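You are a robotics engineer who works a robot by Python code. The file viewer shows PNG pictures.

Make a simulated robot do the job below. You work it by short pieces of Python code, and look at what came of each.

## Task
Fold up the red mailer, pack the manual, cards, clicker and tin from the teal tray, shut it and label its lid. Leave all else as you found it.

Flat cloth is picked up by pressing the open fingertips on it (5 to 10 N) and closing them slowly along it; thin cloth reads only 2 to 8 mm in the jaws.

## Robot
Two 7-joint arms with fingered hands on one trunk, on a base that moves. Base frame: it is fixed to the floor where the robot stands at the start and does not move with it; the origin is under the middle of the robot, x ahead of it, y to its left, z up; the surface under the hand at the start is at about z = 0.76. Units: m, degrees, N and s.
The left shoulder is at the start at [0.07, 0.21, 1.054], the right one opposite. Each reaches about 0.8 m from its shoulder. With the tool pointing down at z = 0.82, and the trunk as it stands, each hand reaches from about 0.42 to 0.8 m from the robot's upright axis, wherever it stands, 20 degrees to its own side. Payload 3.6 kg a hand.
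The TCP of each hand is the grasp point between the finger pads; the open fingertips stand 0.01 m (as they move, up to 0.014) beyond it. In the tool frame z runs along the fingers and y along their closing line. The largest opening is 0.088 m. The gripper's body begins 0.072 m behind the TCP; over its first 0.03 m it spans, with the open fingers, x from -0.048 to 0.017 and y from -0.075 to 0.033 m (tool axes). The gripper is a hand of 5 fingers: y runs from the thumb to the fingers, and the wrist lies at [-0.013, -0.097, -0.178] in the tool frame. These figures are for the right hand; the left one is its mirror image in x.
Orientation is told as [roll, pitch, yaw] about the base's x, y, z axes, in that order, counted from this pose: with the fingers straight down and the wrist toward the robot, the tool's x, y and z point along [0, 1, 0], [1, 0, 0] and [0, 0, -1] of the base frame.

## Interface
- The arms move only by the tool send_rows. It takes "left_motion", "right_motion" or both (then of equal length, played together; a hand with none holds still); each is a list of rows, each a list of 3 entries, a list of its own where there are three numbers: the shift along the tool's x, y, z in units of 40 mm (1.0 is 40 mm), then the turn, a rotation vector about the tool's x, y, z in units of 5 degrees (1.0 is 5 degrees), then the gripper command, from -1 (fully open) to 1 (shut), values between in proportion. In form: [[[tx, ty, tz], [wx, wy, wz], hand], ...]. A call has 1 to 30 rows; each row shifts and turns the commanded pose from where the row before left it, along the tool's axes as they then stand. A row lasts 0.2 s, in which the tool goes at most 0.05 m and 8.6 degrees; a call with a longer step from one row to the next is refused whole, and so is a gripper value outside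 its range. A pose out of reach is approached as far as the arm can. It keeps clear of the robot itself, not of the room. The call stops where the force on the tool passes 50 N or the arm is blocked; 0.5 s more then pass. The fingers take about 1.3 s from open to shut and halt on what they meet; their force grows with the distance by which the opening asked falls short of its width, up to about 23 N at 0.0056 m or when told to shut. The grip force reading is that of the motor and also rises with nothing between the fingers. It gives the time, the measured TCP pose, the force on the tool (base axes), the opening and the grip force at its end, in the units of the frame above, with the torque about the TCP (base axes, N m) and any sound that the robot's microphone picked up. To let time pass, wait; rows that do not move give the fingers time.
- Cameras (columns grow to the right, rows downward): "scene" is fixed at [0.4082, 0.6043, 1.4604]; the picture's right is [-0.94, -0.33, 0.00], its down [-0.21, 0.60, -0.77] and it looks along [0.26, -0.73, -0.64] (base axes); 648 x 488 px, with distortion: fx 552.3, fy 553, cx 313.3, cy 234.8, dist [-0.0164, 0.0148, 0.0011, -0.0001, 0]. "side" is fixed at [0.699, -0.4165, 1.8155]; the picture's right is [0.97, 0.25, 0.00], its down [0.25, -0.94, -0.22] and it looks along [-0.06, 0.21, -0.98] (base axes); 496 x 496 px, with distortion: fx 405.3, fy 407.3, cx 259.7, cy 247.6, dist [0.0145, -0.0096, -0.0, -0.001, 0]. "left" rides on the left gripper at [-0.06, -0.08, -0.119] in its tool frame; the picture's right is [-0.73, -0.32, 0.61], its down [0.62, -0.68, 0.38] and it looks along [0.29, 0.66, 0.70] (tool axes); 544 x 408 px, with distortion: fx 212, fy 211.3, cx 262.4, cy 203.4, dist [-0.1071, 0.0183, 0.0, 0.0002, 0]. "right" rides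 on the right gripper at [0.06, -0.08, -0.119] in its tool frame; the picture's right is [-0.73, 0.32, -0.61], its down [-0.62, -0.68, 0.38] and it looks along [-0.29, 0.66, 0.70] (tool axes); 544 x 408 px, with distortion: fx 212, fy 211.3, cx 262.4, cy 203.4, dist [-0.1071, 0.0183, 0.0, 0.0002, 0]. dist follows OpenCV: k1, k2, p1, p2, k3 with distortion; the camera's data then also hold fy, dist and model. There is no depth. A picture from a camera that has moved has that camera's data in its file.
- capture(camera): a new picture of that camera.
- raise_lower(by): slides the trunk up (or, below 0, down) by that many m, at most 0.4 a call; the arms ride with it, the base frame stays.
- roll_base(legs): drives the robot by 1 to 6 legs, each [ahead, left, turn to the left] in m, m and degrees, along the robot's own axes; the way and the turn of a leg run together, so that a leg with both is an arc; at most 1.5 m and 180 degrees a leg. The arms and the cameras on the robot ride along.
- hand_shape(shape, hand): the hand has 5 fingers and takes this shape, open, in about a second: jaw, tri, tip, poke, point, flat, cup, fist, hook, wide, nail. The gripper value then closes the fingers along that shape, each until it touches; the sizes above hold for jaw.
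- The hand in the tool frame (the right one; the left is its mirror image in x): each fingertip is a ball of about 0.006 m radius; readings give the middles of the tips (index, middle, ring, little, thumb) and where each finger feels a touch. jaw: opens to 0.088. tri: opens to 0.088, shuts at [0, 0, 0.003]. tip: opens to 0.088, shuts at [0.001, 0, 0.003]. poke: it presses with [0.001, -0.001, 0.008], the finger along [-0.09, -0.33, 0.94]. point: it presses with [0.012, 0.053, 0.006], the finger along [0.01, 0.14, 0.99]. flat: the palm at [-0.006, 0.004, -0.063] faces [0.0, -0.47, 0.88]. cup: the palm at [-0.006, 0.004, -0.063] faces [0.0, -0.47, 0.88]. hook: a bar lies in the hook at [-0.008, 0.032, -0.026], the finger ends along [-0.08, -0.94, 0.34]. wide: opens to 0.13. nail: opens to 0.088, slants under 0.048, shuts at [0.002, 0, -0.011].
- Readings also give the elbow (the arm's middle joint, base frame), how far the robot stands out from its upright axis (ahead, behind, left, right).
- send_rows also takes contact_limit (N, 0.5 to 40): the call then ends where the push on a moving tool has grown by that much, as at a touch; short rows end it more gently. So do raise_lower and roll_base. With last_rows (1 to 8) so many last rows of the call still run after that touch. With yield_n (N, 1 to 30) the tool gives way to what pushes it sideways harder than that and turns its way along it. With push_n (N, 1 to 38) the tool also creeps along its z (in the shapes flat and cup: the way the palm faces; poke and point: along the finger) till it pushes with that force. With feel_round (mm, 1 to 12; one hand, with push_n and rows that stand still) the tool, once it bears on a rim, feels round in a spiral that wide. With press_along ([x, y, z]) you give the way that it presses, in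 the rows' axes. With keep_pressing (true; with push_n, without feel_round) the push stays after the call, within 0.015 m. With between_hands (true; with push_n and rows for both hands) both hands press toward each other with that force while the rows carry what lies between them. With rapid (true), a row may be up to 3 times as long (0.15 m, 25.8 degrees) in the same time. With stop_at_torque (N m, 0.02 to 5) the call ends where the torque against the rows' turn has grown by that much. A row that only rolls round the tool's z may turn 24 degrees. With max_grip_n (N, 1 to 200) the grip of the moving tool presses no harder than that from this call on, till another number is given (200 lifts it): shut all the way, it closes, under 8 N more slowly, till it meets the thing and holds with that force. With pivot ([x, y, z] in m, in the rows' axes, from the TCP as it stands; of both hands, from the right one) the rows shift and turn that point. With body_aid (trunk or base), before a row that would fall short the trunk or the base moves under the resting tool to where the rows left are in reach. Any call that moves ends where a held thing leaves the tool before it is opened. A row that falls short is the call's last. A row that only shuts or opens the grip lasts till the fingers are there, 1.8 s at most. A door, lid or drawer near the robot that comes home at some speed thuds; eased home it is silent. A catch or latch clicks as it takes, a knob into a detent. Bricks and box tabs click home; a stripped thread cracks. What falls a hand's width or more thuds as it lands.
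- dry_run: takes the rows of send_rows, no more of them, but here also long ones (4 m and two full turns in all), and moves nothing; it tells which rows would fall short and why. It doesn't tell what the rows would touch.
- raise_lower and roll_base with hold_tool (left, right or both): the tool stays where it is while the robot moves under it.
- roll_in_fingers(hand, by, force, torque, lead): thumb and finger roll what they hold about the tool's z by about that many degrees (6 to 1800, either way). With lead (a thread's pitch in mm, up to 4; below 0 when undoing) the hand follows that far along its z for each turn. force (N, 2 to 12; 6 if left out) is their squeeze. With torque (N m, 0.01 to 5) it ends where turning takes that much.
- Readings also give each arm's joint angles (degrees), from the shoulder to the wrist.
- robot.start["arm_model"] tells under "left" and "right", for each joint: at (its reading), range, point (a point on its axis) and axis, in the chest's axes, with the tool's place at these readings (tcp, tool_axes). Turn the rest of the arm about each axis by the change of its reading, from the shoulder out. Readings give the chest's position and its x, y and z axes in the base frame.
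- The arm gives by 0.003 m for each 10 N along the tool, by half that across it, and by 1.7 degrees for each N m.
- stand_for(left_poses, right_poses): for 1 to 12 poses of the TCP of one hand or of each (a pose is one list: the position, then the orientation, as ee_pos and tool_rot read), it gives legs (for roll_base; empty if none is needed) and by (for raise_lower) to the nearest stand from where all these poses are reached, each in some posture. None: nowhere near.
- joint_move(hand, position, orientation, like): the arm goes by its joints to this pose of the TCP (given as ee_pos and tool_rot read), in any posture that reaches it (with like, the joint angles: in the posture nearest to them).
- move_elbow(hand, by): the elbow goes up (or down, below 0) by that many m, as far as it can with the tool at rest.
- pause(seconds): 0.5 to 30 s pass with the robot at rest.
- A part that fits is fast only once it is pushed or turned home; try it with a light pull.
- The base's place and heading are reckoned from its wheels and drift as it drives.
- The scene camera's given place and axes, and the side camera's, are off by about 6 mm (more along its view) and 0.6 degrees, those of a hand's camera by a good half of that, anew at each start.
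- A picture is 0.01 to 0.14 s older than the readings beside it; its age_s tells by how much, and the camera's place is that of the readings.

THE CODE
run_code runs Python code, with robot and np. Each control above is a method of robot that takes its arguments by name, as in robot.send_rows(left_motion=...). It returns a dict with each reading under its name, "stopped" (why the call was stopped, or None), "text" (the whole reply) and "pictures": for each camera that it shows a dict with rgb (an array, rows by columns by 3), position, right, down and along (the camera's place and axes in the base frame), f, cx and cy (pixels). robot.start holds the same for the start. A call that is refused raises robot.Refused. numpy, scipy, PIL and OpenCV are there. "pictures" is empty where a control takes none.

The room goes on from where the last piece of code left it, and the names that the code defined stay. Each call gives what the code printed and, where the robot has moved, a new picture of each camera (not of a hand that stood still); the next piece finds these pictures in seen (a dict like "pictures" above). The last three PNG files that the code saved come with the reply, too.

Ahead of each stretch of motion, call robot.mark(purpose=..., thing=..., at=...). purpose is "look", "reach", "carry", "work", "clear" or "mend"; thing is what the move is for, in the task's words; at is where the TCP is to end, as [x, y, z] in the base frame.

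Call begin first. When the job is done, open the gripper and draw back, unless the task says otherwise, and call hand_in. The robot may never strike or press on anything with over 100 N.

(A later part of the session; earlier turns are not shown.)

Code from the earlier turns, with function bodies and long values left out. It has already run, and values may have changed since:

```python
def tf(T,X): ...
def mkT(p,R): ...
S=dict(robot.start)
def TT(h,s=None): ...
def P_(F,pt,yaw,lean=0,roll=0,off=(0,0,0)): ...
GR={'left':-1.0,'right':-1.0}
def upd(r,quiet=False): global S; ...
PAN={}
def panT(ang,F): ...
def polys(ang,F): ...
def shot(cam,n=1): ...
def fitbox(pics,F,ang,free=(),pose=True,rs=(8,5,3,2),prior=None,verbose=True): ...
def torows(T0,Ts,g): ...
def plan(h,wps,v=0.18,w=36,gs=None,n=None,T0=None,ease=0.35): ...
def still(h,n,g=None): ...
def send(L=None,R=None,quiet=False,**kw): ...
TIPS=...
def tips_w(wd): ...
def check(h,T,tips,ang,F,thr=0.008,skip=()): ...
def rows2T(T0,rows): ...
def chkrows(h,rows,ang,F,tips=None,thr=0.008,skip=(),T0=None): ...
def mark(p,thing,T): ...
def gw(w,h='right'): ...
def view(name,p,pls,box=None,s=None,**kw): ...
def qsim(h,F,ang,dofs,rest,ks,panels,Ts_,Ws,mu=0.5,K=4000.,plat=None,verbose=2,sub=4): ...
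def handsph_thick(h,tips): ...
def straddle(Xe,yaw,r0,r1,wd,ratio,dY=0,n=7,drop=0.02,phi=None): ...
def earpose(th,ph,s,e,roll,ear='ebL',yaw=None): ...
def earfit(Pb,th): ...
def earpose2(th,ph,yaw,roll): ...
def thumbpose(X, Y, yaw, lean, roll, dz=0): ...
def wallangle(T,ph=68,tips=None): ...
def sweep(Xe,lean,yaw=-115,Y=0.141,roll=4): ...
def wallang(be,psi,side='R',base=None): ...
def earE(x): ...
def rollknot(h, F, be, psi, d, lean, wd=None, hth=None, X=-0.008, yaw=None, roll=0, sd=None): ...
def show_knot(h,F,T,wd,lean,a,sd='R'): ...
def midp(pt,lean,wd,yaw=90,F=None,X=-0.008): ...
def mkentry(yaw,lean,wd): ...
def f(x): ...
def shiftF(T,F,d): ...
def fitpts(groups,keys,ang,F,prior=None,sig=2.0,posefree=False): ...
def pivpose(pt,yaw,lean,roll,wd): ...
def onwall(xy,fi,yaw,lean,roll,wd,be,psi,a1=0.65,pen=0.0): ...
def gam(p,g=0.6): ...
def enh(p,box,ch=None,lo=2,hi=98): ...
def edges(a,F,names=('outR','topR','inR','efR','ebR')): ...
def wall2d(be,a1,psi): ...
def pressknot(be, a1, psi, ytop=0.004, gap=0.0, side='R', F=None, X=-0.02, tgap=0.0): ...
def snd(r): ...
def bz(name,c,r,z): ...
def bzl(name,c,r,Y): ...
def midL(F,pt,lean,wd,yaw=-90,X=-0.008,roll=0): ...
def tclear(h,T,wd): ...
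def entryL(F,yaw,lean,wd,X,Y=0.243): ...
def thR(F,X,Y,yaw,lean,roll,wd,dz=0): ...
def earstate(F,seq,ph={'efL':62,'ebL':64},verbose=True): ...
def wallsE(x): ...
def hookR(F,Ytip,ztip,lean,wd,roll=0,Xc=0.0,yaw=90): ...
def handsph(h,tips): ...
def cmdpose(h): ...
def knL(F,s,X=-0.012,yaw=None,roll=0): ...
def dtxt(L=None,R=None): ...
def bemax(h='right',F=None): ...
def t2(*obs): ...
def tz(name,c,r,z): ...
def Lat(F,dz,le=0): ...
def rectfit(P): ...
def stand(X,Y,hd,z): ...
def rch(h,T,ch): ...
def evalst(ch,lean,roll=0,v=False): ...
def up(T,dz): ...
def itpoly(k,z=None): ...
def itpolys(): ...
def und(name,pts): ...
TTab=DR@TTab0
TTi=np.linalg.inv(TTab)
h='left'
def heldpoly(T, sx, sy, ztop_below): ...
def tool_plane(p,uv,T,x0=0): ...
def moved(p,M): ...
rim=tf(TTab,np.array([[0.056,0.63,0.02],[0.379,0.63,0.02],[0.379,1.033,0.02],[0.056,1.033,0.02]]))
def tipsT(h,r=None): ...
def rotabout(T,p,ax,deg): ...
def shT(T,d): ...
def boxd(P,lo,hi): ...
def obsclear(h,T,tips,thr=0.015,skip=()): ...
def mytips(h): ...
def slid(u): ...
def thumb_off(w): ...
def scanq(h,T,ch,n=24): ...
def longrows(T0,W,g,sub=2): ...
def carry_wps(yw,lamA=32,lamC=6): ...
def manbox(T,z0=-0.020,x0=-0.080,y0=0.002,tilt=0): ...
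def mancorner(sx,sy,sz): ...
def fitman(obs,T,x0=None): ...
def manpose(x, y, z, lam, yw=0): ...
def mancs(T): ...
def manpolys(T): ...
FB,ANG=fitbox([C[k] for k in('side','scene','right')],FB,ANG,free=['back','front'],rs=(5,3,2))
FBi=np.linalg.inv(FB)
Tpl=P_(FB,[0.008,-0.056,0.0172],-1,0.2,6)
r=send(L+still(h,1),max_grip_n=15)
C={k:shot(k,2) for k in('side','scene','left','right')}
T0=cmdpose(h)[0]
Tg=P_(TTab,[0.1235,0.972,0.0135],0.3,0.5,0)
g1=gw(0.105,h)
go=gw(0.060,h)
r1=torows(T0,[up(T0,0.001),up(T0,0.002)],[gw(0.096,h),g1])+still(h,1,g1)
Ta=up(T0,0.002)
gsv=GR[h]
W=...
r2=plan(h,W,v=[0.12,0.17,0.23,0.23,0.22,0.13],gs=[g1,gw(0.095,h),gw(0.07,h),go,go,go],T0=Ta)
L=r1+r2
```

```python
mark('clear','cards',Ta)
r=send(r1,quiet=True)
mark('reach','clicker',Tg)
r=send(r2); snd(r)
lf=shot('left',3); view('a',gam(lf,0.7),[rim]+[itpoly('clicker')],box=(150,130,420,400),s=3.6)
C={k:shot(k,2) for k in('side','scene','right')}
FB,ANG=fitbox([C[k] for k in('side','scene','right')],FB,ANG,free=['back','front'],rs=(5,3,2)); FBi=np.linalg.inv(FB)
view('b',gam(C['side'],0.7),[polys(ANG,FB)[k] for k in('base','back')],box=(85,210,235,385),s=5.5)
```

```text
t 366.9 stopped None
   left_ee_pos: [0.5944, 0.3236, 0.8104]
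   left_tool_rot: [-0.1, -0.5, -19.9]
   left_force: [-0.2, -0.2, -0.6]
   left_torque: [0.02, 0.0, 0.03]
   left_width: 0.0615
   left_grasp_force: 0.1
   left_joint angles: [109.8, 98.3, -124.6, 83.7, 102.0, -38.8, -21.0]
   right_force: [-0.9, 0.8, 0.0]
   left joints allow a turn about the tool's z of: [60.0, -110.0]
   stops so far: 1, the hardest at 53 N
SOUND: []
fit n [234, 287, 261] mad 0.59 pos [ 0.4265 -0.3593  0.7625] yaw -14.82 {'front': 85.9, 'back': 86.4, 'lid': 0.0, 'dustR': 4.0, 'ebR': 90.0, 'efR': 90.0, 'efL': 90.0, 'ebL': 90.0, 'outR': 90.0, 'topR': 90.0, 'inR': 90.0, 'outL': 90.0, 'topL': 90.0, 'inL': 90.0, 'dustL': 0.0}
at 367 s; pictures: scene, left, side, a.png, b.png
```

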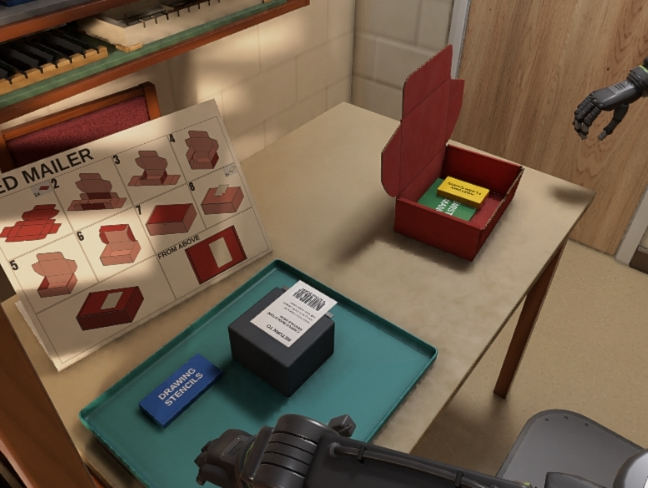

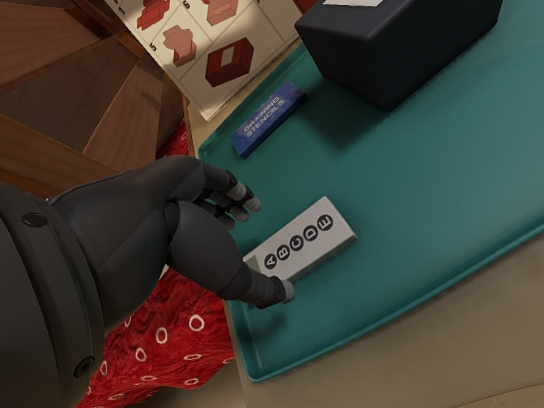

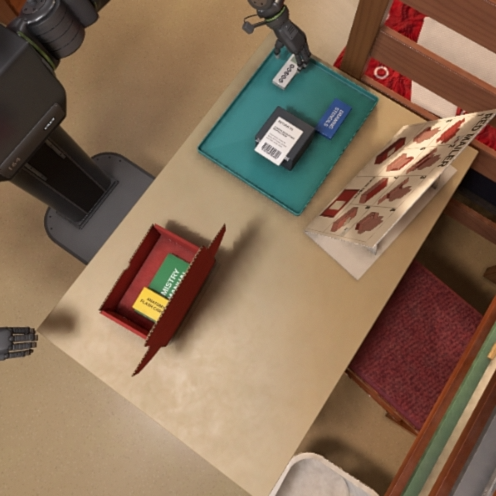

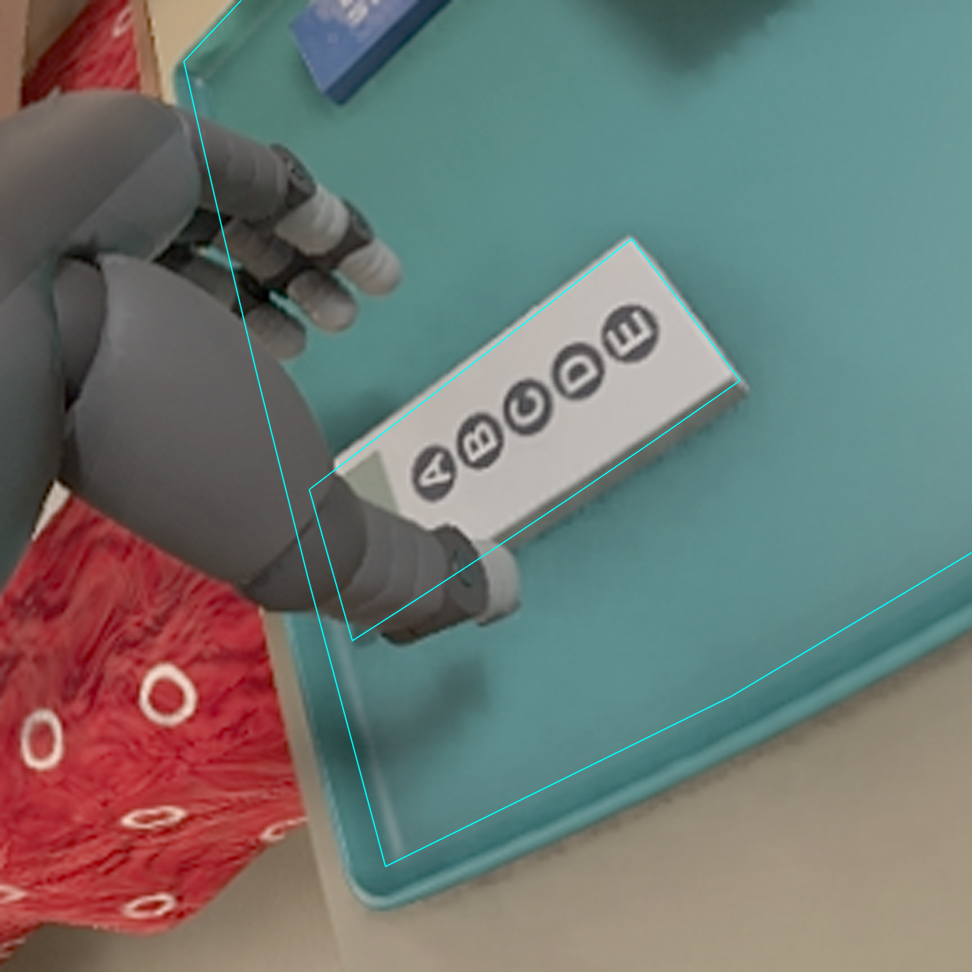

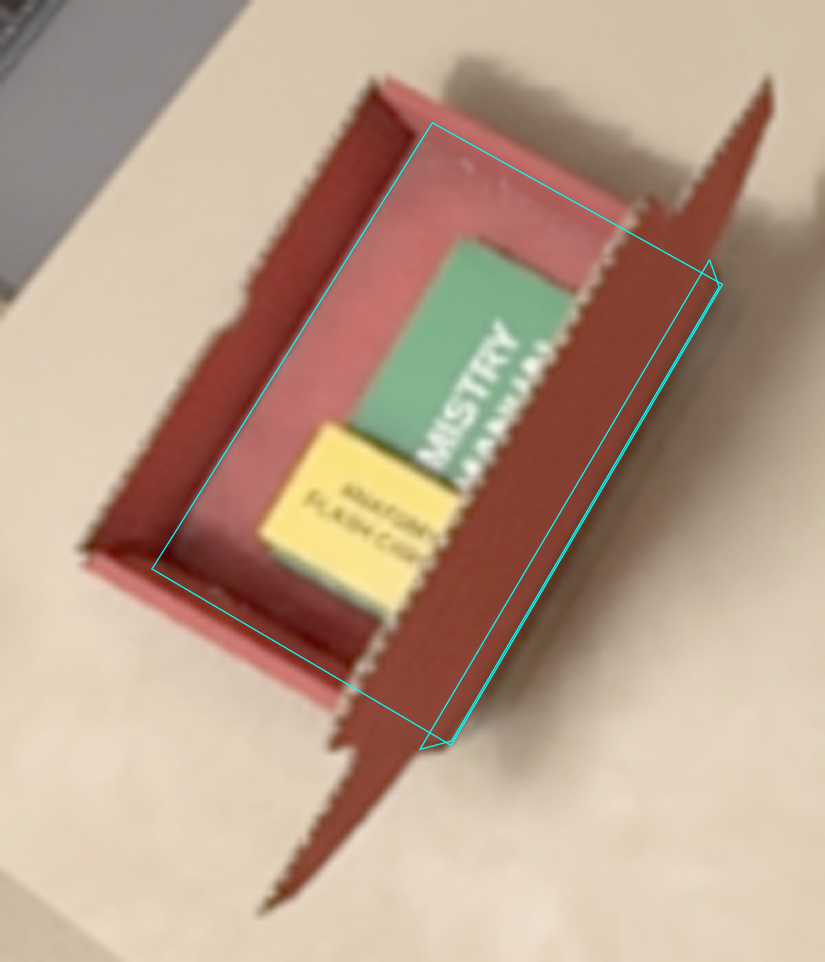

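```python
Tg=P_(TTab,[0.1235,0.9715,0.0138],0.3,0.5,0)
T0=cmdpose(h)[0]
L=plan(h,[Tg],v=0.07,T0=T0)+still(h,1)+still(h,1,gw(0.022,h))
r=send(L,max_grip_n=12); snd(r); tipsT(h,r)
T0=cmdpose(h)[0]
Tpl=P_(FB,[0.012,-0.053,0.0385],-90,0.5,0)
W=[up(T0,0.04),P_(TTab,[0.135,0.88,0.11],-12,0.5),P_(TTab,[0.165,0.68,0.135],-42,0.5),P_(FB,[-0.003,0.19,0.13],-76,0.5),P_(FB,[0.008,-0.02,0.115],-90,0.5),P_(FB,[0.012,-0.052,0.075],-90,0.5),up(Tpl,0.010),Tpl]
L=plan(h,W,v=[0.12,0.2,0.23,0.23,0.22,0.14,0.12,0.04],w=40,T0=T0)
print(len(L),dtxt(L)); chkrows(h,L,ANG,FB,tips=mytips(h),thr=0.015,skip=('base',),T0=T0)
for T in rows2T(T0,L):
    o=obsclear(h,T,mytips(h),0.03,('floor','clicker'))
    if o: print(o)
```

```text
t 369.4 stopped None
   left_ee_pos: [0.5933, 0.3245, 0.774]
   left_tool_rot: [0.0, -0.4, -19.9]
   left_force: [-0.3, -0.7, -0.7]
   left_mean force: [0.13, -0.06, 0.2]
   left_torque: [0.0, 0.04, -0.01]
   left_width: 0.0354
   left_grasp_force: 12.5
   left_touch: [[-0.0048, 0.0203, 0.0027], [0.0088, 0.0187, 0.0029], [0.0222, 0.0193, 0.0], -, [-0.0012, -0.0219, 0.003]]
   left_joint angles: [106.9, 94.6, -131.6, 80.5, 110.3, -29.8, -26.5]
   right_force: [-0.3, 0.2, 0.8]
   left joints allow a turn about the tool's z of: [60.0, 0.0]
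   stops so far: 1, the hardest at 53 N
SOUND: []
tips [[0.1459, 0.9661, 0.011], [0.1467, 0.9817, 0.011], [0.1456, 0.9951, 0.013], [0.1422, 1.0076, 0.0236], [0.0971, 0.9705, 0.0104]] TCP [0.123  0.972  0.0135]
touch [[0.1433, 0.9673, 0.0109], [0.1417, 0.9809, 0.0107], [0.1422, 0.9943, 0.0136], None, [0.1011, 0.9707, 0.0103]]
25 every row is in reach
  chk left 0 {'table': ('thumb', 12)}
  chk left 22 {'ebR': ('middleP', 15), 'topR': ('middleP', 10), 'inR': ('middleP', 9)}
  chk left 23 {'ebR': ('middleP', 14), 'topR': ('middleP', 12), 'inR': ('middleP', 9)}
  chk left 24 {'ebR': ('middleP', 14), 'topR': ('middleP', 13), 'inR': ('middleP', 9)}
{'rimL': ('little', 23)}
at 369 s; pictures: scene, left, side
```

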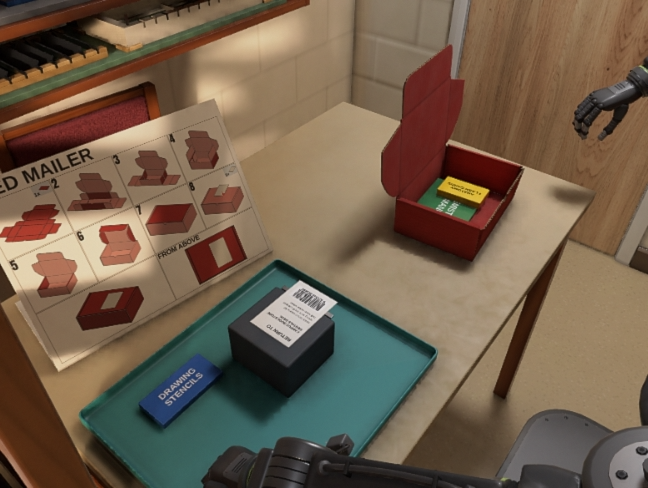

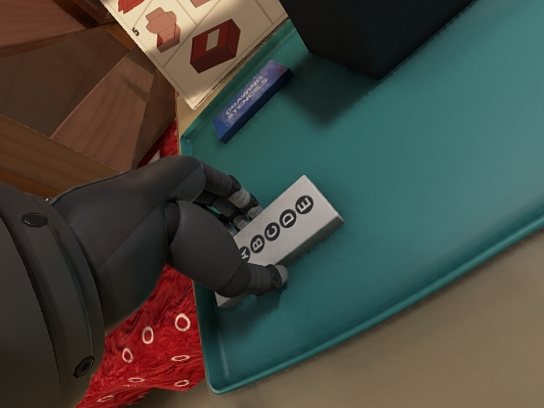

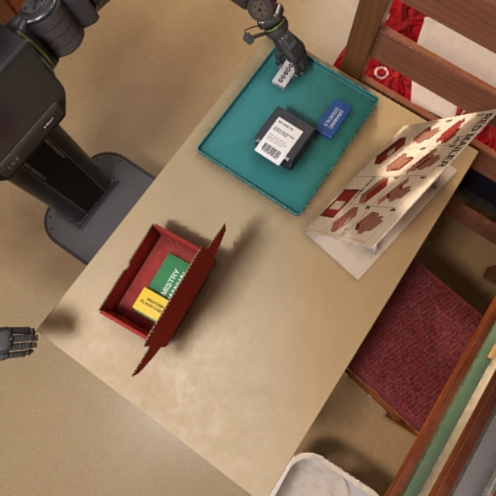

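```python
Tpl=P_(FB,[0.012,-0.050,0.038],-90,0.5,0)
W[-3:]=[P_(FB,[0.012,-0.049,0.075],-90,0.5),up(Tpl,0.010),Tpl]
L=plan(h,W,v=[0.12,0.2,0.23,0.23,0.22,0.14,0.12,0.04],w=40,T0=T0)
mark('carry','clicker',Tpl)
r=send(L+still(h,1),max_grip_n=12); snd(r); print((FBi@TT(h))[:3,3].round(4))
```

```text
t 375.1 stopped None
   left_ee_pos: [0.4266, -0.4124, 0.7989]
   left_tool_rot: [-0.1, -0.3, -104.6]
   left_force: [0.5, 1.3, 2.2]
   left_torque: [-0.03, 0.03, 0.0]
   left_width: 0.0341
   left_grasp_force: 11.8
   left_touch: [[-0.0053, 0.0186, 0.0032], [0.01, 0.0187, 0.0031], [0.0232, 0.0196, 0.0], -, [0.0, -0.0235, 0.0026]]
   left_joint angles: [83.3, 2.2, -102.6, 66.4, 106.9, -41.2, -29.4]
   right_force: [-0.9, 0.1, 0.2]
   left joints allow a turn about the tool's z of: [40.0, -10.0]
   stops so far: 1, the hardest at 53 N
SOUND: []
[ 0.0137 -0.0513  0.0364]
at 375 s; pictures: scene, left, side
```

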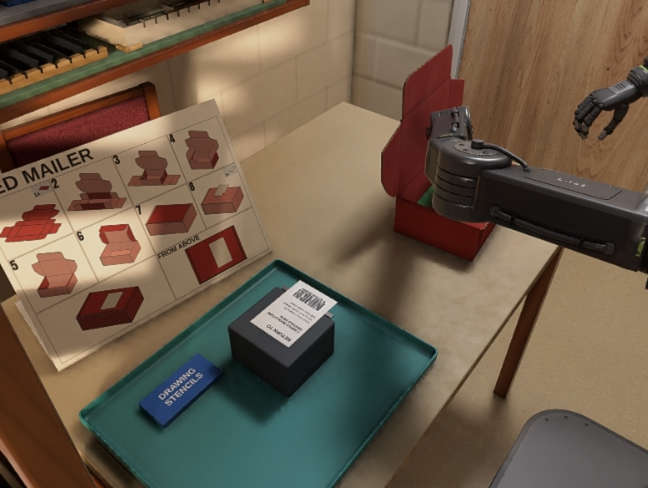

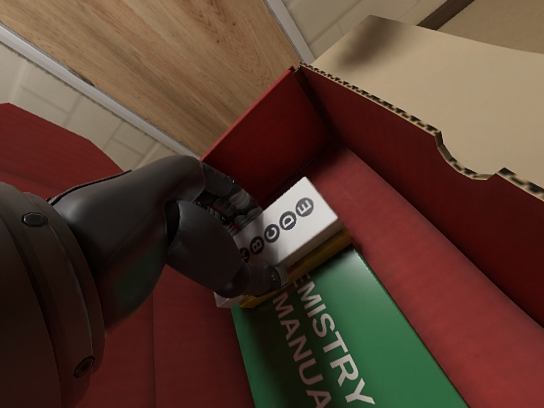

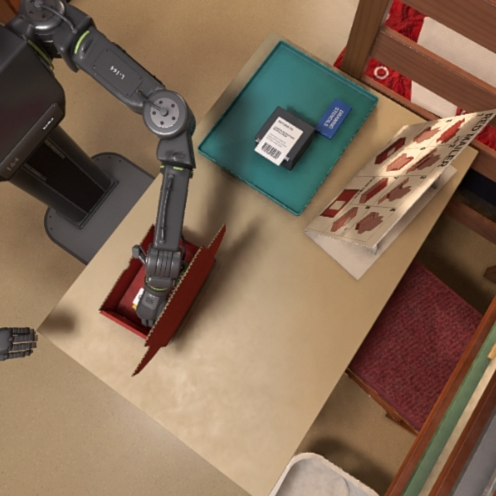

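```python
T0=cmdpose(h)[0]
Tg=P_(TTab,[0.3105,0.919,0.0122],0,0.5,0)
g1=gw(0.052,h); go=gw(0.070,h)
r1=torows(T0,[T0,up(T0,0.001)],[gw(0.044,h),g1])+still(h,1,g1)
Ta=up(T0,0.001); gsv=GR[h]; GR[h]=g1
W=[shT(Ta,[0,0.001,0.035]),P_(FB,[0.006,-0.01,0.115],-89,0.5),P_(FB,[-0.003,0.19,0.13],-74,0.5),P_(TTab,[0.205,0.68,0.14],-36,0.5),P_(TTab,[0.29,0.885,0.115],-5,0.5),up(Tg,0.04)]
r2=plan(h,W,v=[0.12,0.17,0.23,0.23,0.22,0.13],w=40,gs=[g1,g1,g1,go,go,go],T0=Ta); GR[h]=gsv
L=r1+r2; print(len(L),dtxt(L)); chkrows(h,L,ANG,FB,thr=0.008,skip=('base',),T0=T0)
bad=0
for T,row in zip(rows2T(T0,L),L):
    o=obsclear(h,T,tips_w((1-row[2])/2*0.13),0.025,('floor','clicker'))
    if o: print(o); bad=1
if not bad and 'every row' in dtxt(L):
    mark('clear','clicker',Ta); r=send(r1,quiet=True)
    mark('reach','tin',Tg); r=send(r2); snd(r)
    lf=shot('left',3); view('a',gam(lf,0.7),[rim]+[itpoly('tin')],box=(150,110,420,380),s=3.6)
    C={k:shot(k,2) for k in('side','scene','right')}
    FB,ANG=fitbox([C[k] for k in('side','scene','right')],FB,ANG,free=['back','front'],rs=(5,3,2)); FBi=np.linalg.inv(FB)
    view('b',gam(C['side'],0.7),[polys(ANG,FB)[k] for k in('base','back')],box=(85,210,235,385),s=5.5)
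```

```text
28 every row is in reach
t 382.6 stopped None
   left_ee_pos: [0.7522, 0.2104, 0.8128]
   left_tool_rot: [0.0, -0.7, -20.2]
   left_force: [0.1, 0.4, -0.8]
   left_torque: [0.0, -0.01, -0.01]
   left_width: 0.0712
   left_grasp_force: 0.0
   left_joint angles: [85.8, 60.4, -108.0, 47.8, 118.3, -36.6, -23.5]
   right_force: [-0.8, -0.6, -0.3]
   left joints allow a turn about the tool's z of: [20.0, -10.0]
   stops so far: 1, the hardest at 53 N
SOUND: []
fit n [221, 300, 258] mad 0.68 pos [ 0.4264 -0.3587  0.7625] yaw -14.68 {'front': 85.9, 'back': 86.5, 'lid': 0.0, 'dustR': 4.0, 'ebR': 90.0, 'efR': 90.0, 'efL': 90.0, 'ebL': 90.0, 'outR': 90.0, 'topR': 90.0, 'inR': 90.0, 'outL': 90.0, 'topL': 90.0, 'inL': 90.0, 'dustL': 0.0}
at 383 s; pictures: scene, left, side, a.png, b.png
```

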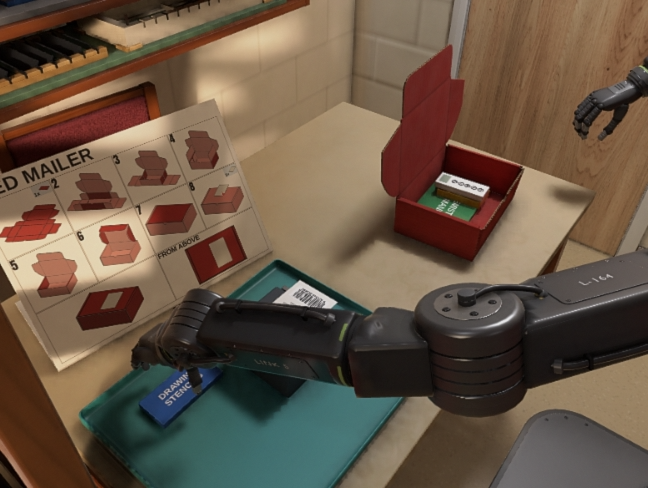

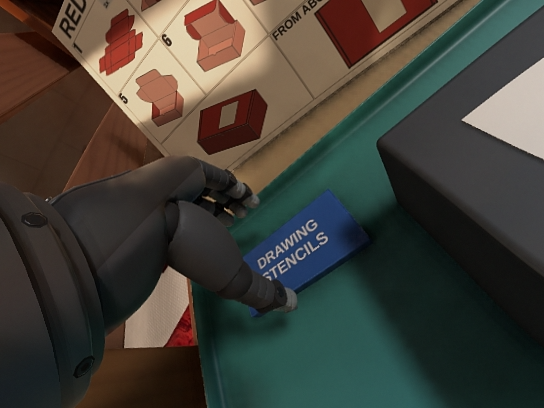

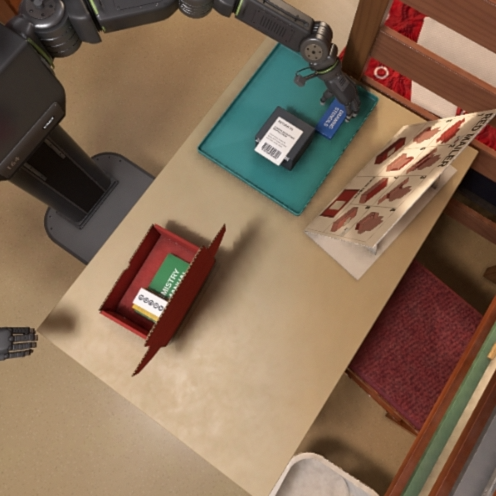

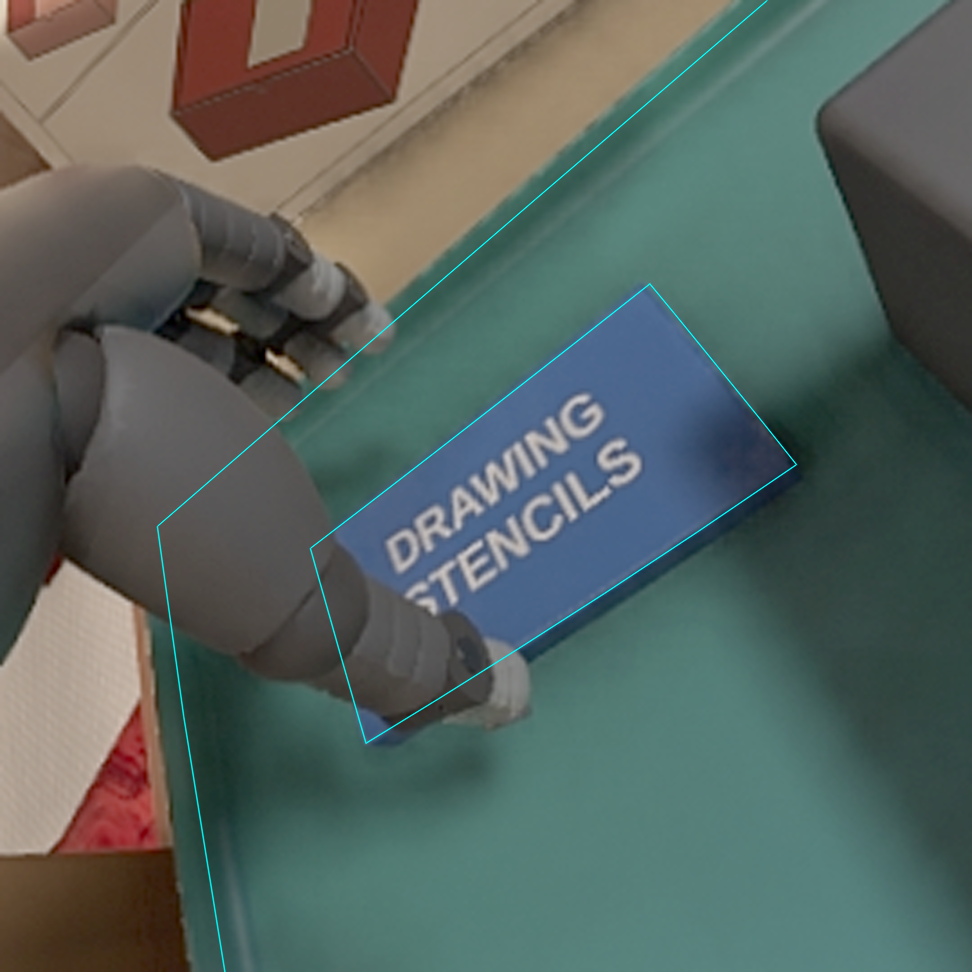

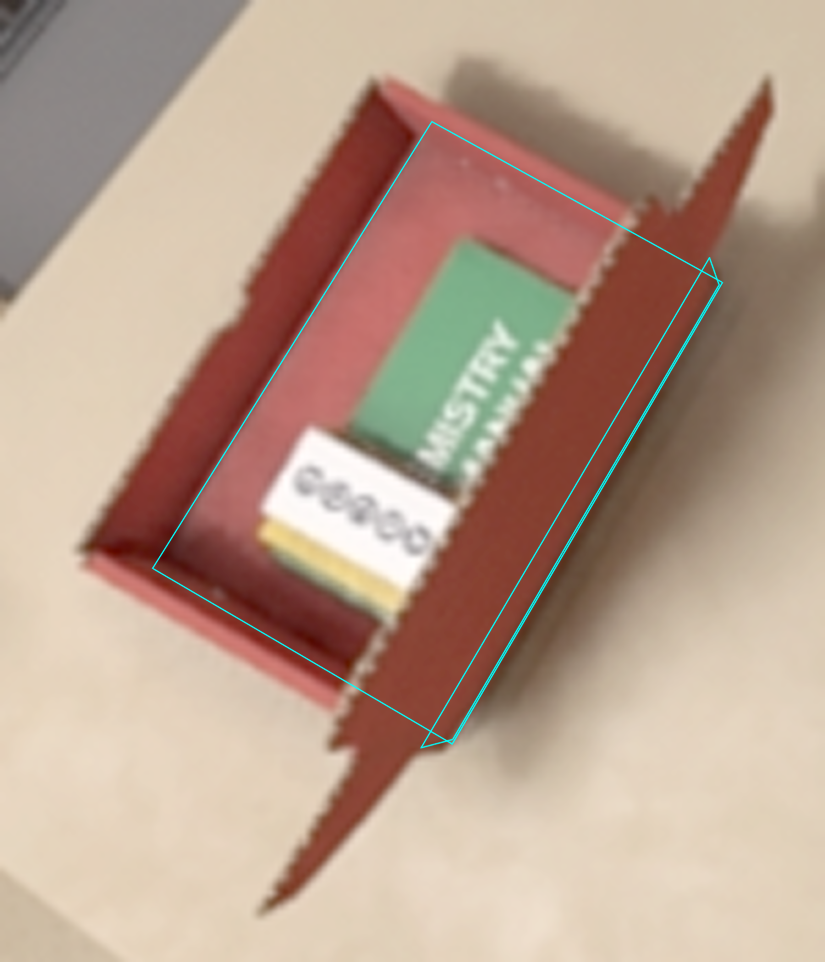

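```python
T0=cmdpose(h)[0]
L=plan(h,[Tg],v=0.07,T0=T0)+still(h,1)+still(h,1,gw(0.035,h))
r=send(L,max_grip_n=15); snd(r); tipsT(h,r)
T0=cmdpose(h)[0]
Tpl=P_(FB,[0.012,0.034,0.0205],-90,0.5,0)
W=[up(T0,0.05),P_(TTab,[0.295,0.905,0.118],-4,0.5),P_(TTab,[0.21,0.69,0.142],-38,0.5),P_(FB,[-0.003,0.21,0.135],-78,0.5),P_(FB,[0.008,0.055,0.113],-90,0.5),P_(FB,[0.012,0.035,0.065],-90,0.5),up(Tpl,0.010),Tpl]
L=plan(h,W,v=[0.12,0.18,0.23,0.23,0.22,0.14,0.12,0.04],w=40,T0=T0)
print(len(L),dtxt(L)); chkrows(h,L,ANG,FB,tips=mytips(h),thr=0.015,skip=('base',),T0=T0)
for T in rows2T(T0,L):
    o=obsclear(h,T,mytips(h),0.03,('floor','clicker')); c=tf(TTi@T,np.array([[a*0.057,b*0.027,0.009] for a in(-1,1) for b in(-1,1)]))
    print(o,c[:,1].min().round(3),c[:,2].min().round(3),end=' | ')
```

```text
t 384.9 stopped None
   left_ee_pos: [0.7504, 0.21, 0.7738]
   left_tool_rot: [-0.1, -0.6, -20.0]
   left_force: [-0.6, 0.6, 2.9]
   left_mean force: [-0.22, 0.27, 2.03]
   left_torque: [0.02, 0.07, 0.0]
   left_width: 0.0526
   left_grasp_force: 15.3
   left_touch: [[-0.0049, 0.0252, 0.0042], [0.0092, 0.0253, 0.0033], [0.0237, 0.0248, 0.0015], -, [-0.0017, -0.0352, 0.0053]]
   left_joint angles: [78.2, 57.3, -104.0, 42.3, 122.2, -34.2, -28.7]
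   right_force: [0.8, 0.3, -0.6]
   left joints allow a turn about the tool's z of: [10.0, 0.0]
   stops so far: 1, the hardest at 53 N
SOUND: []
tips [[0.3384, 0.9132, 0.0103], [0.3386, 0.9272, 0.0103], [0.3394, 0.9415, 0.0118], [0.3374, 0.9546, 0.024], [0.2736, 0.9187, 0.0109]] TCP [0.3099 0.9186 0.0133]
touch [[0.3352, 0.9137, 0.0094], [0.3352, 0.9278, 0.0102], [0.3347, 0.9423, 0.012], None, [0.2748, 0.9168, 0.0076]]
26 every row is in reach
  chk left 0 {'table': ('middle', 8)}
  chk left 24 {'table': ('index', 14)}
  chk left 25 {'table': ('index', 13)}
{'rimF': ('middle', 24)} 0.862 0.008 | {} 0.862 0.024 | {} 0.862 0.047 | {} 0.858 0.078 | {} 0.848 0.108 | {} 0.828 0.116 | {} 0.794 0.122 | {} 0.752 0.127 | {} 0.706 0.13 | {} 0.661 0.132 | {} 0.621 0.133 | {} 0.583 0.132 | {} 0.545 0.132 | {} 0.508 0.131 | {} 0.472 0.129 | {} 0.438 0.128 | {} 0.397 0.125 | {} 0.354 0.12 | {} 0.317 0.114 | {} 0.296 0.106 | {} 0.283 0.086 | {} 0.277 0.06 | {} 0.276 0.036 | {} 0.276 0.02 | {} 0.276 0.014 | {} 0.276 0.013 |
at 385 s; pictures: scene, left, side
```

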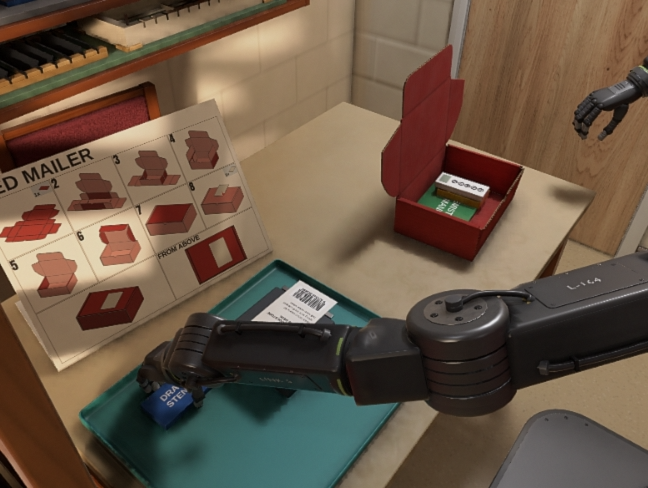

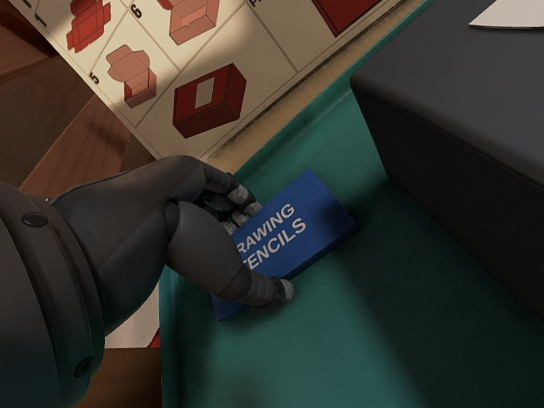

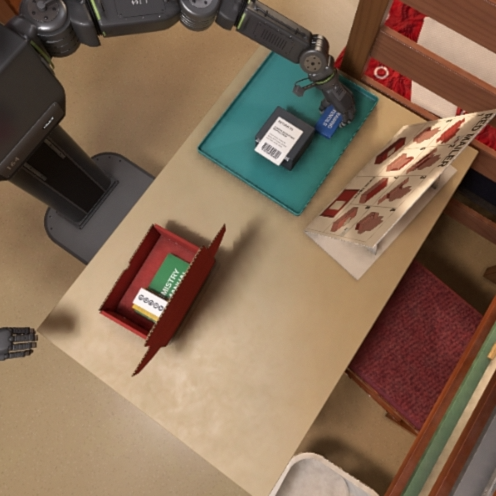

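```python
mark('carry','tin',Tpl)
r=send(L+still(h,1),max_grip_n=15); snd(r); print((FBi@TT(h))[:3,3].round(4))
```

```text
t 390.4 stopped None
   left_ee_pos: [0.4454, -0.3302, 0.7829]
   left_tool_rot: [-0.1, -0.4, -104.8]
   left_force: [0.5, -0.9, 0.8]
   left_torque: [-0.05, 0.02, -0.02]
   left_width: 0.0484
   left_grasp_force: 14.9
   left_touch: [[-0.0054, 0.0256, 0.0043], [0.0087, 0.0256, 0.0042], [0.0236, 0.025, -0.0001], -, [-0.0001, -0.0311, 0.0026]]
   left_joint angles: [85.6, 16.9, -107.7, 81.7, 108.0, -36.3, -31.3]
   right_force: [-0.4, -0.3, -0.5]
   left joints allow a turn about the tool's z of: [50.0, -10.0]
   stops so far: 1, the hardest at 53 N
SOUND: []
[0.0112 0.0324 0.0204]
at 390 s; pictures: scene, left, side
```

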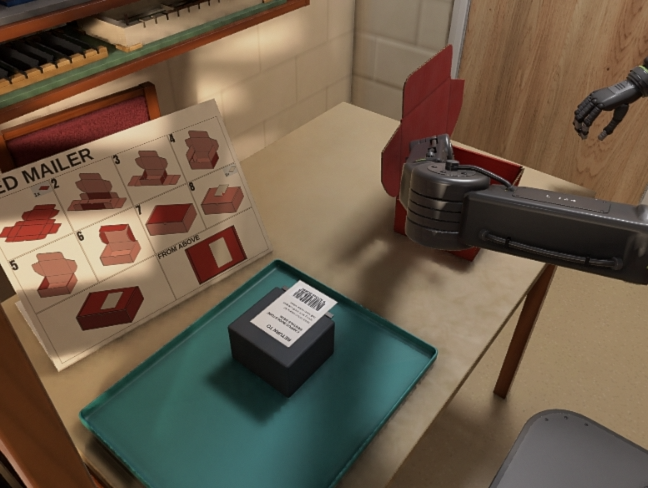

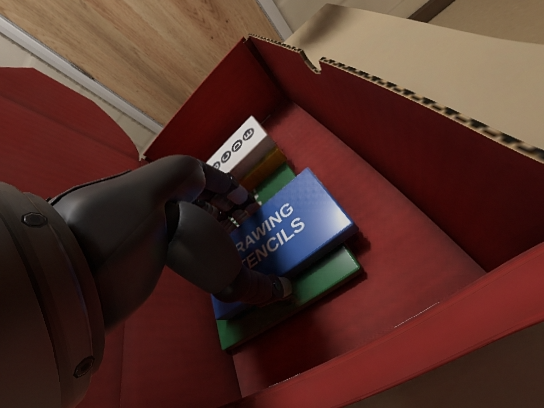

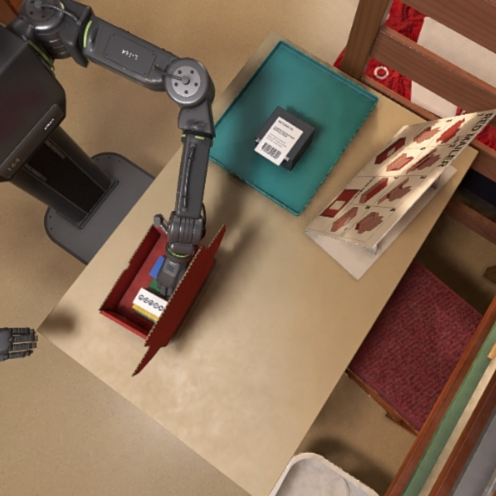

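```python
fT=np.array([0,0.882,0.471]); nT=np.array([0,-0.471,0.882])
FLAT=np.array(TIPS['flat'])
def flat_tips(h): return FLAT*[-1,1,1] if h=='left' else FLAT
def paddle(h,pt,f,n,d=0,pad=0.0,F=None,fi=1):
    F=FB if F is None else F
    f=np.array(f,float); f/=np.linalg.norm(f); n=np.array(n,float); n-=f*(n@f); n/=np.linalg.norm(n)
    y=0.882*f-0.471*n; z=0.471*f+0.882*n; y/=np.linalg.norm(y); z/=np.linalg.norm(z); R=F[:3,:3]@np.c_[np.cross(y,z),y,z]
    off=flat_tips(h)[fi]-d*fT+pad*nT
    return mkT(tf(F,np.array(pt,float))-R@off,R)
def sidepad(h,pt,gam_,p,d=0,pad=0.0,fi=1):
    sg=1 if h=='left' else -1; g_,p_=np.radians([gam_,p])
    return paddle(h,pt,[np.cos(p_)*np.cos(g_),-sg*np.cos(p_)*np.sin(g_),-np.sin(p_)],[-np.sin(g_),-sg*np.cos(g_),0],d,pad,fi=fi)
for st in [(-0.30,0.37,0,1.09),(-0.30,0.37,0,1.2)]:
  for p in (20,40,60):
    out=[]
    for hh,sg in(('left',1),('right',-1)):
        for T in (sidepad(hh,[0.093,sg*0.181,0.185],45,p,0.015,0.007),sidepad(hh,[0.05,sg*0.1125,0.19],25,p),sidepad(hh,[-0.015,sg*0.1125,0.14],25,p)):
            q=scanq(hh,T,stand(*st),8); out.append((round(float(rch(hh,T,stand(*st))),2),q[0][0] if q else None))
    print(st,p,out)
print({k:(v['par'],np.round(v['hp'],4).tolist(),np.round(v['ax'],2).tolist()) for k,v in PAN.items() if k in('back','lid','tuck','dustL','dustR','front','outL','topL','inL')})
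print({k:np.round(tf(FBi,polys(ANG,FB)[k]),4).tolist() for k in('topL','inL','dustL','tuck')})
```

```text
(-0.3, 0.37, 0, 1.09) 20 [(0.4, 35.5), (0.29, 10.6), (0.25, 1.6), (0.53, 3.5), (0.37, 28.5), (0.33, 19.2)]
(-0.3, 0.37, 0, 1.09) 40 [(0.42, 36.5), (0.32, 18.3), (0.27, 5.4), (0.53, 1.8), (0.39, 33.3), (0.33, 20.1)]
(-0.3, 0.37, 0, 1.09) 60 [(0.46, 18.2), (0.39, 26.2), (0.33, 19.0), (0.55, None), (0.43, 16.3), (0.37, 26.6)]
(-0.3, 0.37, 0, 1.2) 20 [(0.43, 44.1), (0.33, 19.5), (0.31, 15.5), (0.56, 8.2), (0.4, 36.6), (0.38, 31.2)]
(-0.3, 0.37, 0, 1.2) 40 [(0.43, 44.0), (0.34, 21.4), (0.3, 13.0), (0.55, 4.7), (0.4, 36.2), (0.36, 26.8)]
(-0.3, 0.37, 0, 1.2) 60 [(0.46, 27.3), (0.39, 30.3), (0.34, 21.7), (0.55, 1.2), (0.43, 27.7), (0.38, 24.5)]
{'front': ('base', [-0.0818, 0.0, -0.001], [0.0, 1.0, 0.0]), 'back': ('base', [0.0818, 0.0, -0.001], [0.0, -1.0, 0.0]), 'lid': ('back', [0.1601, 0.0, -0.001], [0.0, -1.0, 0.0]), 'tuck': ('lid', [0.3195, 0.0, -0.001], [0.0, -1.0, 0.0]), 'dustL': ('lid', [0.0, 0.1128, -0.001], [1.0, 0.0, 0.0]), 'outL': ('base', [0.0, 0.1222, -0.001], [1.0, 0.0, 0.0]), 'topL': ('outL', [0.0, 0.2015, -0.001], [1.0, 0.0, 0.0]), 'inL': ('topL', [0.0, 0.208, -0.001], [1.0, 0.0, 0.0]), 'dustR': ('lid', [0.0, -0.1128, -0.001], [-1.0, 0.0, 0.0])}
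{'topL': [[0.0785, 0.1222, 0.0773], [0.0785, 0.1157, 0.0773], [-0.0785, 0.1157, 0.0773], [-0.0785, 0.1222, 0.0773]], 'inL': [[0.0785, 0.1167, 0.0783], [0.0752, 0.1167, 0.002], [-0.0752, 0.1167, 0.002], [-0.0785, 0.1167, 0.0783]], 'dustL': [[0.0859, 0.1128, 0.0806], [0.0861, 0.129, 0.0841], [0.0868, 0.146, 0.0951], [0.0881, 0.164, 0.116], [0.09, 0.181, 0.148], [0.0936, 0.181, 0.2053], [0.0951, 0.1128, 0.2293]], 'tuck': [[0.0955, 0.107, 0.2363], [0.0955, -0.107, 0.2363], [0.0988, -0.107, 0.2887], [0.0996, -0.1015, 0.3027], [0.1, -0.087, 0.3087], [0.1, 0.087, 0.3087], [0.0996, 0.1015, 0.3027], [0.0988, 0.107, 0.2887]]}
at 390 s; pictures: none, as the robot has not moved
```

```python
def flapF(side,ang,F=None):
    F=FB if F is None else F
    return np.linalg.inv(F)@panT(ang,F)['dust'+side]
def flappt(side,s,hh,ang,off=0.0):   # point in box frame; off = distance behind the inner face
    sg=1 if side=='L' else -1
    return tf(flapF(side,ang),np.array([0.1601+s,sg*(0.1128+hh),-off]))
def A_(lid,al,back=86.5,tuck=0):
    a=dict(ANG); a.update(lid=lid,dustL=al,dustR=al,back=back,tuck=tuck); return a
def sidepad(h,pt,gam_,p,tilt=0,d=0,pad=0.0):
    sg=1 if h=='left' else -1; g_,p_,t_=np.radians([gam_,p,tilt])
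    f=np.array([np.cos(p_)*np.cos(g_),-sg*np.cos(p_)*np.sin(g_),-np.sin(p_)]); n=np.array([-np.sin(g_),-sg*np.cos(g_),0]); u=np.cross(n,f); u*=np.sign(u[2])
    return paddle(h,pt,f,n*np.cos(t_)+u*np.sin(t_),d,pad)
Cs_,Rs_,Ns_=handsph('right',FLAT)
for n in ('indexP','index','middleP','middle','ring','little','thumbP','thumb','palm'): print(n,np.c_[(Cs_[Ns_==n][[0,-1]]-FLAT[1])@np.c_[fT,nT,[1,0,0]]].round(3).tolist())
GAM=25; SE=0.121; D0=0.027
def edgepose(h,a,p=25):
    return sidepad(h,flappt('L' if h=='left' else 'R',SE,0.068,a,0.002),GAM,p,0,D0,0.0066)
def facepose(h,a,s,hh,p,tilt,gam_=GAM):
    return sidepad(h,flappt('L' if h=='left' else 'R',s,hh,a,0.0027+0.0058),gam_,p,tilt)
for al in (0,30,50,62,70):
    a=A_(0,al); T=edgepose('left',a); q=tf(np.linalg.inv(panT(a,FB)['dustL'])@T,flat_tips('left')); print(al,check('left',T,FLAT,a,FB,0.012),(q-[0.1601,0.1128,0]).round(4)[:3].tolist())
for lid,p,tl in [(0,25,0),(15,28,3),(30,36,8),(45,44,12),(58,50,15)]:
    a=A_(lid,97,88 if lid else 86.5); T=facepose('left',a,0.110,0.043,p,tl); q=tf(np.linalg.inv(panT(a,FB)['dustL'])@T,flat_tips('left'))
    print(lid,check('left',T,FLAT,a,FB,0.02),(q-[0.1601,0.1128,0]).round(4)[:3].tolist())
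```

```text
indexP [[-0.081, -0.013, 0.018], [-0.045, -0.01, 0.019]]
index [[-0.045, -0.01, 0.019], [-0.01, -0.002, 0.019]]
middleP [[-0.077, -0.015, 0.0], [-0.038, -0.011, 0.0]]
middle [[-0.038, -0.011, 0.0], [0.0, 0.0, 0.0]]
ring [[-0.045, -0.009, -0.016], [-0.009, -0.002, -0.017]]
little [[-0.059, -0.008, -0.034], [-0.029, -0.003, -0.037]]
thumbP [[-0.126, -0.01, 0.021], [-0.092, -0.005, 0.037]]
thumb [[-0.092, -0.005, 0.037], [-0.053, 0.001, 0.055]]
palm [[-0.084, -0.02, 0.016], [-0.143, -0.022, -0.023]]
0 {'dustL': ('ring', 4)} [[0.1329, 0.0656, -0.0262], [0.1111, 0.0636, -0.0276], [0.0987, 0.0714, -0.0153]]
30 {'dustL': ('ring', 4)} [[0.1329, 0.0538, -0.0218], [0.1111, 0.0514, -0.022], [0.0987, 0.0643, -0.0152]]
50 {'dustL': ('ring', 4)} [[0.1329, 0.0479, -0.0158], [0.1111, 0.0456, -0.0151], [0.0987, 0.06, -0.0132]]
62 {'dustL': ('middle', 2)} [[0.1329, 0.0455, -0.0113], [0.1111, 0.0433, -0.0102], [0.0987, 0.0579, -0.0113]]
70 {'dustL': ('middle', -2)} [[0.1329, 0.0444, -0.0081], [0.1111, 0.0424, -0.0067], [0.0987, 0.0567, -0.0098]]
0 {'dustL': ('middle', 0)} [[0.1318, 0.0441, -0.0106], [0.11, 0.043, -0.0085], [0.0975, 0.0543, -0.0177]]
15 {'dustL': ('middle', 0)} [[0.1309, 0.0365, -0.0102], [0.11, 0.043, -0.0085], [0.1025, 0.0581, -0.0177]]
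30 {'tuck': ('thumb', 16), 'dustL': ('middle', 0)} [[0.1266, 0.0287, -0.0095], [0.11, 0.043, -0.0085], [0.1098, 0.0601, -0.0171]]
45 {'lid': ('thumb', 9), 'tuck': ('thumb', 14), 'dustL': ('middle', 0)} [[0.1197, 0.0234, -0.0089], [0.11, 0.043, -0.0085], [0.1173, 0.0589, -0.0163]]
58 {'lid': ('index', 14), 'efL': ('ring', 17), 'dustL': ('middle', 0), 'outL': ('ring', 13), 'topL': ('ring', 13), 'inL': ('ring', 14)} [[0.1128, 0.0213, -0.0088], [0.11, 0.043, -0.0085], [0.1226, 0.0557, -0.0153]]
at 390 s; pictures: none, as the robot has not moved
```

```python
GAM=14
def lidpt(s,y,ang,off=0.0): return tf(FBi@panT(ang,FB)['lid'],np.array([0.1601+s,y,-off]))
def tuckpt(t,y,ang,off=0.0): return tf(FBi@panT(ang,FB)['tuck'],np.array([0.3195+t,y,-off]))
def toppad(h,pt,nang,psi,d=0,pad=0.0):
    # nang: palm normal, degrees from straight down toward the back (+X); psi: fingers' heading from X toward the other side
    sg=1 if h=='left' else -1; a,ps=np.radians([nang,psi])
    n=np.array([np.sin(a),0,-np.cos(a)]); t=np.array([np.cos(a),0,np.sin(a)])
    return paddle(h,pt,np.cos(ps)*t+np.sin(ps)*np.array([0,-sg,0]),n,d,pad)
for z in (1.15,1.2,1.27):
    st=stand(-0.30,0.37,0,z); print('trunk',z)
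    for hh,sd_ in(('left','L'),('right','R')):
        sg=1 if hh=='left' else -1
        Ps=[edgepose(hh,A_(0,0)),edgepose(hh,A_(0,60)),facepose(hh,A_(0,97),0.11,0.043,25,0,GAM),facepose(hh,A_(30,97,89),0.11,0.043,36,8,GAM),facepose(hh,A_(58,97,89),0.11,0.043,50,15,GAM),
            toppad(hh,tuckpt(0.072,0,A_(55,87,88,0)),0,60,0.02,0.007),toppad(hh,tuckpt(0.06,0,A_(55,87,88,60),0.009),30,60),toppad(hh,tuckpt(0.055,0,A_(70,87,88,98),0.009),45,60),
            toppad(hh,lidpt(0.12,sg*0.03,A_(60,87,88,98),0.009),-20,60),toppad(hh,lidpt(0.12,sg*0.03,A_(92,87,88,98),0.009),-15,60)]
        print('  ',hh,[(round(float(rch(hh,T,st)),2),(lambda q:q[0][0] if q else None)(scanq(hh,T,st,8))) for T in Ps])
```

```text
trunk 1.15
   left [(0.34, 17.4), (0.3, 11.9), (0.3, 12.5), (0.27, 6.1), (0.28, 9.2), (0.27, 0.5), (0.32, 18.4), (0.42, 41.4), (0.35, 24.0), (0.36, 14.8)]
   right [(0.44, 44.6), (0.37, 28.9), (0.34, 22.9), (0.31, 14.9), (0.31, 16.0), (0.29, 9.7), (0.35, 24.0), (0.44, 39.0), (0.41, 38.0), (0.41, 40.0)]
trunk 1.2
   left [(0.36, 19.2), (0.32, 16.4), (0.32, 16.9), (0.29, 11.0), (0.31, 14.3), (0.29, None), (0.36, 27.4), (0.46, 44.3), (0.37, 25.3), (0.39, 17.8)]
   right [(0.45, 47.5), (0.39, 32.9), (0.36, 27.1), (0.33, 19.4), (0.34, 20.9), (0.31, 14.6), (0.38, 32.7), (0.48, 33.6), (0.43, 43.5), (0.44, 47.7)]
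trunk 1.27
   left [(0.4, 35.5), (0.35, 23.4), (0.36, 22.8), (0.33, 20.4), (0.35, 24.0), (0.34, 5.8), (0.42, 36.1), (0.52, 38.9), (0.41, 21.3), (0.44, 29.0)]
   right [(0.48, 41.1), (0.42, 41.1), (0.4, 35.5), (0.37, 28.3), (0.37, 30.2), (0.35, 24.0), (0.44, 45.1), (0.54, 23.9), (0.46, 47.3), (0.49, 50.1)]
at 390 s; pictures: none, as the robot has not moved
```

```python
h='left'; T0=cmdpose(h)[0]; g1=gw(0.066,h)
mark('clear','tin',up(T0,0.14))
r=send(still(h,1,g1),quiet=True)
r=robot.raise_lower(by=0.14); upd(r,True); print(r['stopped'],S['left_ee_pos'],S['right_ee_pos'],S['chest position'],S['left_joint angles'],S['right_joint angles'])
C={k:shot(k,3) for k in('side','scene','left','right')}
FB,ANG=fitbox([C[k] for k in('side','scene','right')],FB,ANG,free=['back','front'],rs=(5,3,2)); FBi=np.linalg.inv(FB)
view('a',gam(C['left'],0.6),[polys(ANG,FB)[k] for k in('base','back','topR','topL','front')],box=(100,0,544,408),s=2.4)
view('b',gam(C['right'],0.7),polys(ANG,FB))
```

```text
None [0.4458, -0.3297, 0.9199] [0.1891, -0.5499, 1.0273] [-0.0069, -0.0968, 1.23] [85.6, 16.8, -108.1, 81.5, 108.3, -36.0, -31.4] [68.9, 113.7, -84.1, 128.5, 125.0, -36.8, -52.3]
fit n [185, 229, 220] mad 0.50 pos [ 0.4244 -0.3601  0.7625] yaw -14.49 {'front': 87.2, 'back': 85.6, 'lid': 0.0, 'dustR': 4.0, 'ebR': 90.0, 'efR': 90.0, 'efL': 90.0, 'ebL': 90.0, 'outR': 90.0, 'topR': 90.0, 'inR': 90.0, 'outL': 90.0, 'topL': 90.0, 'inL': 90.0, 'dustL': 0.0}
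at 394 s; pictures: scene, right, left, side, a.png, b.png
```

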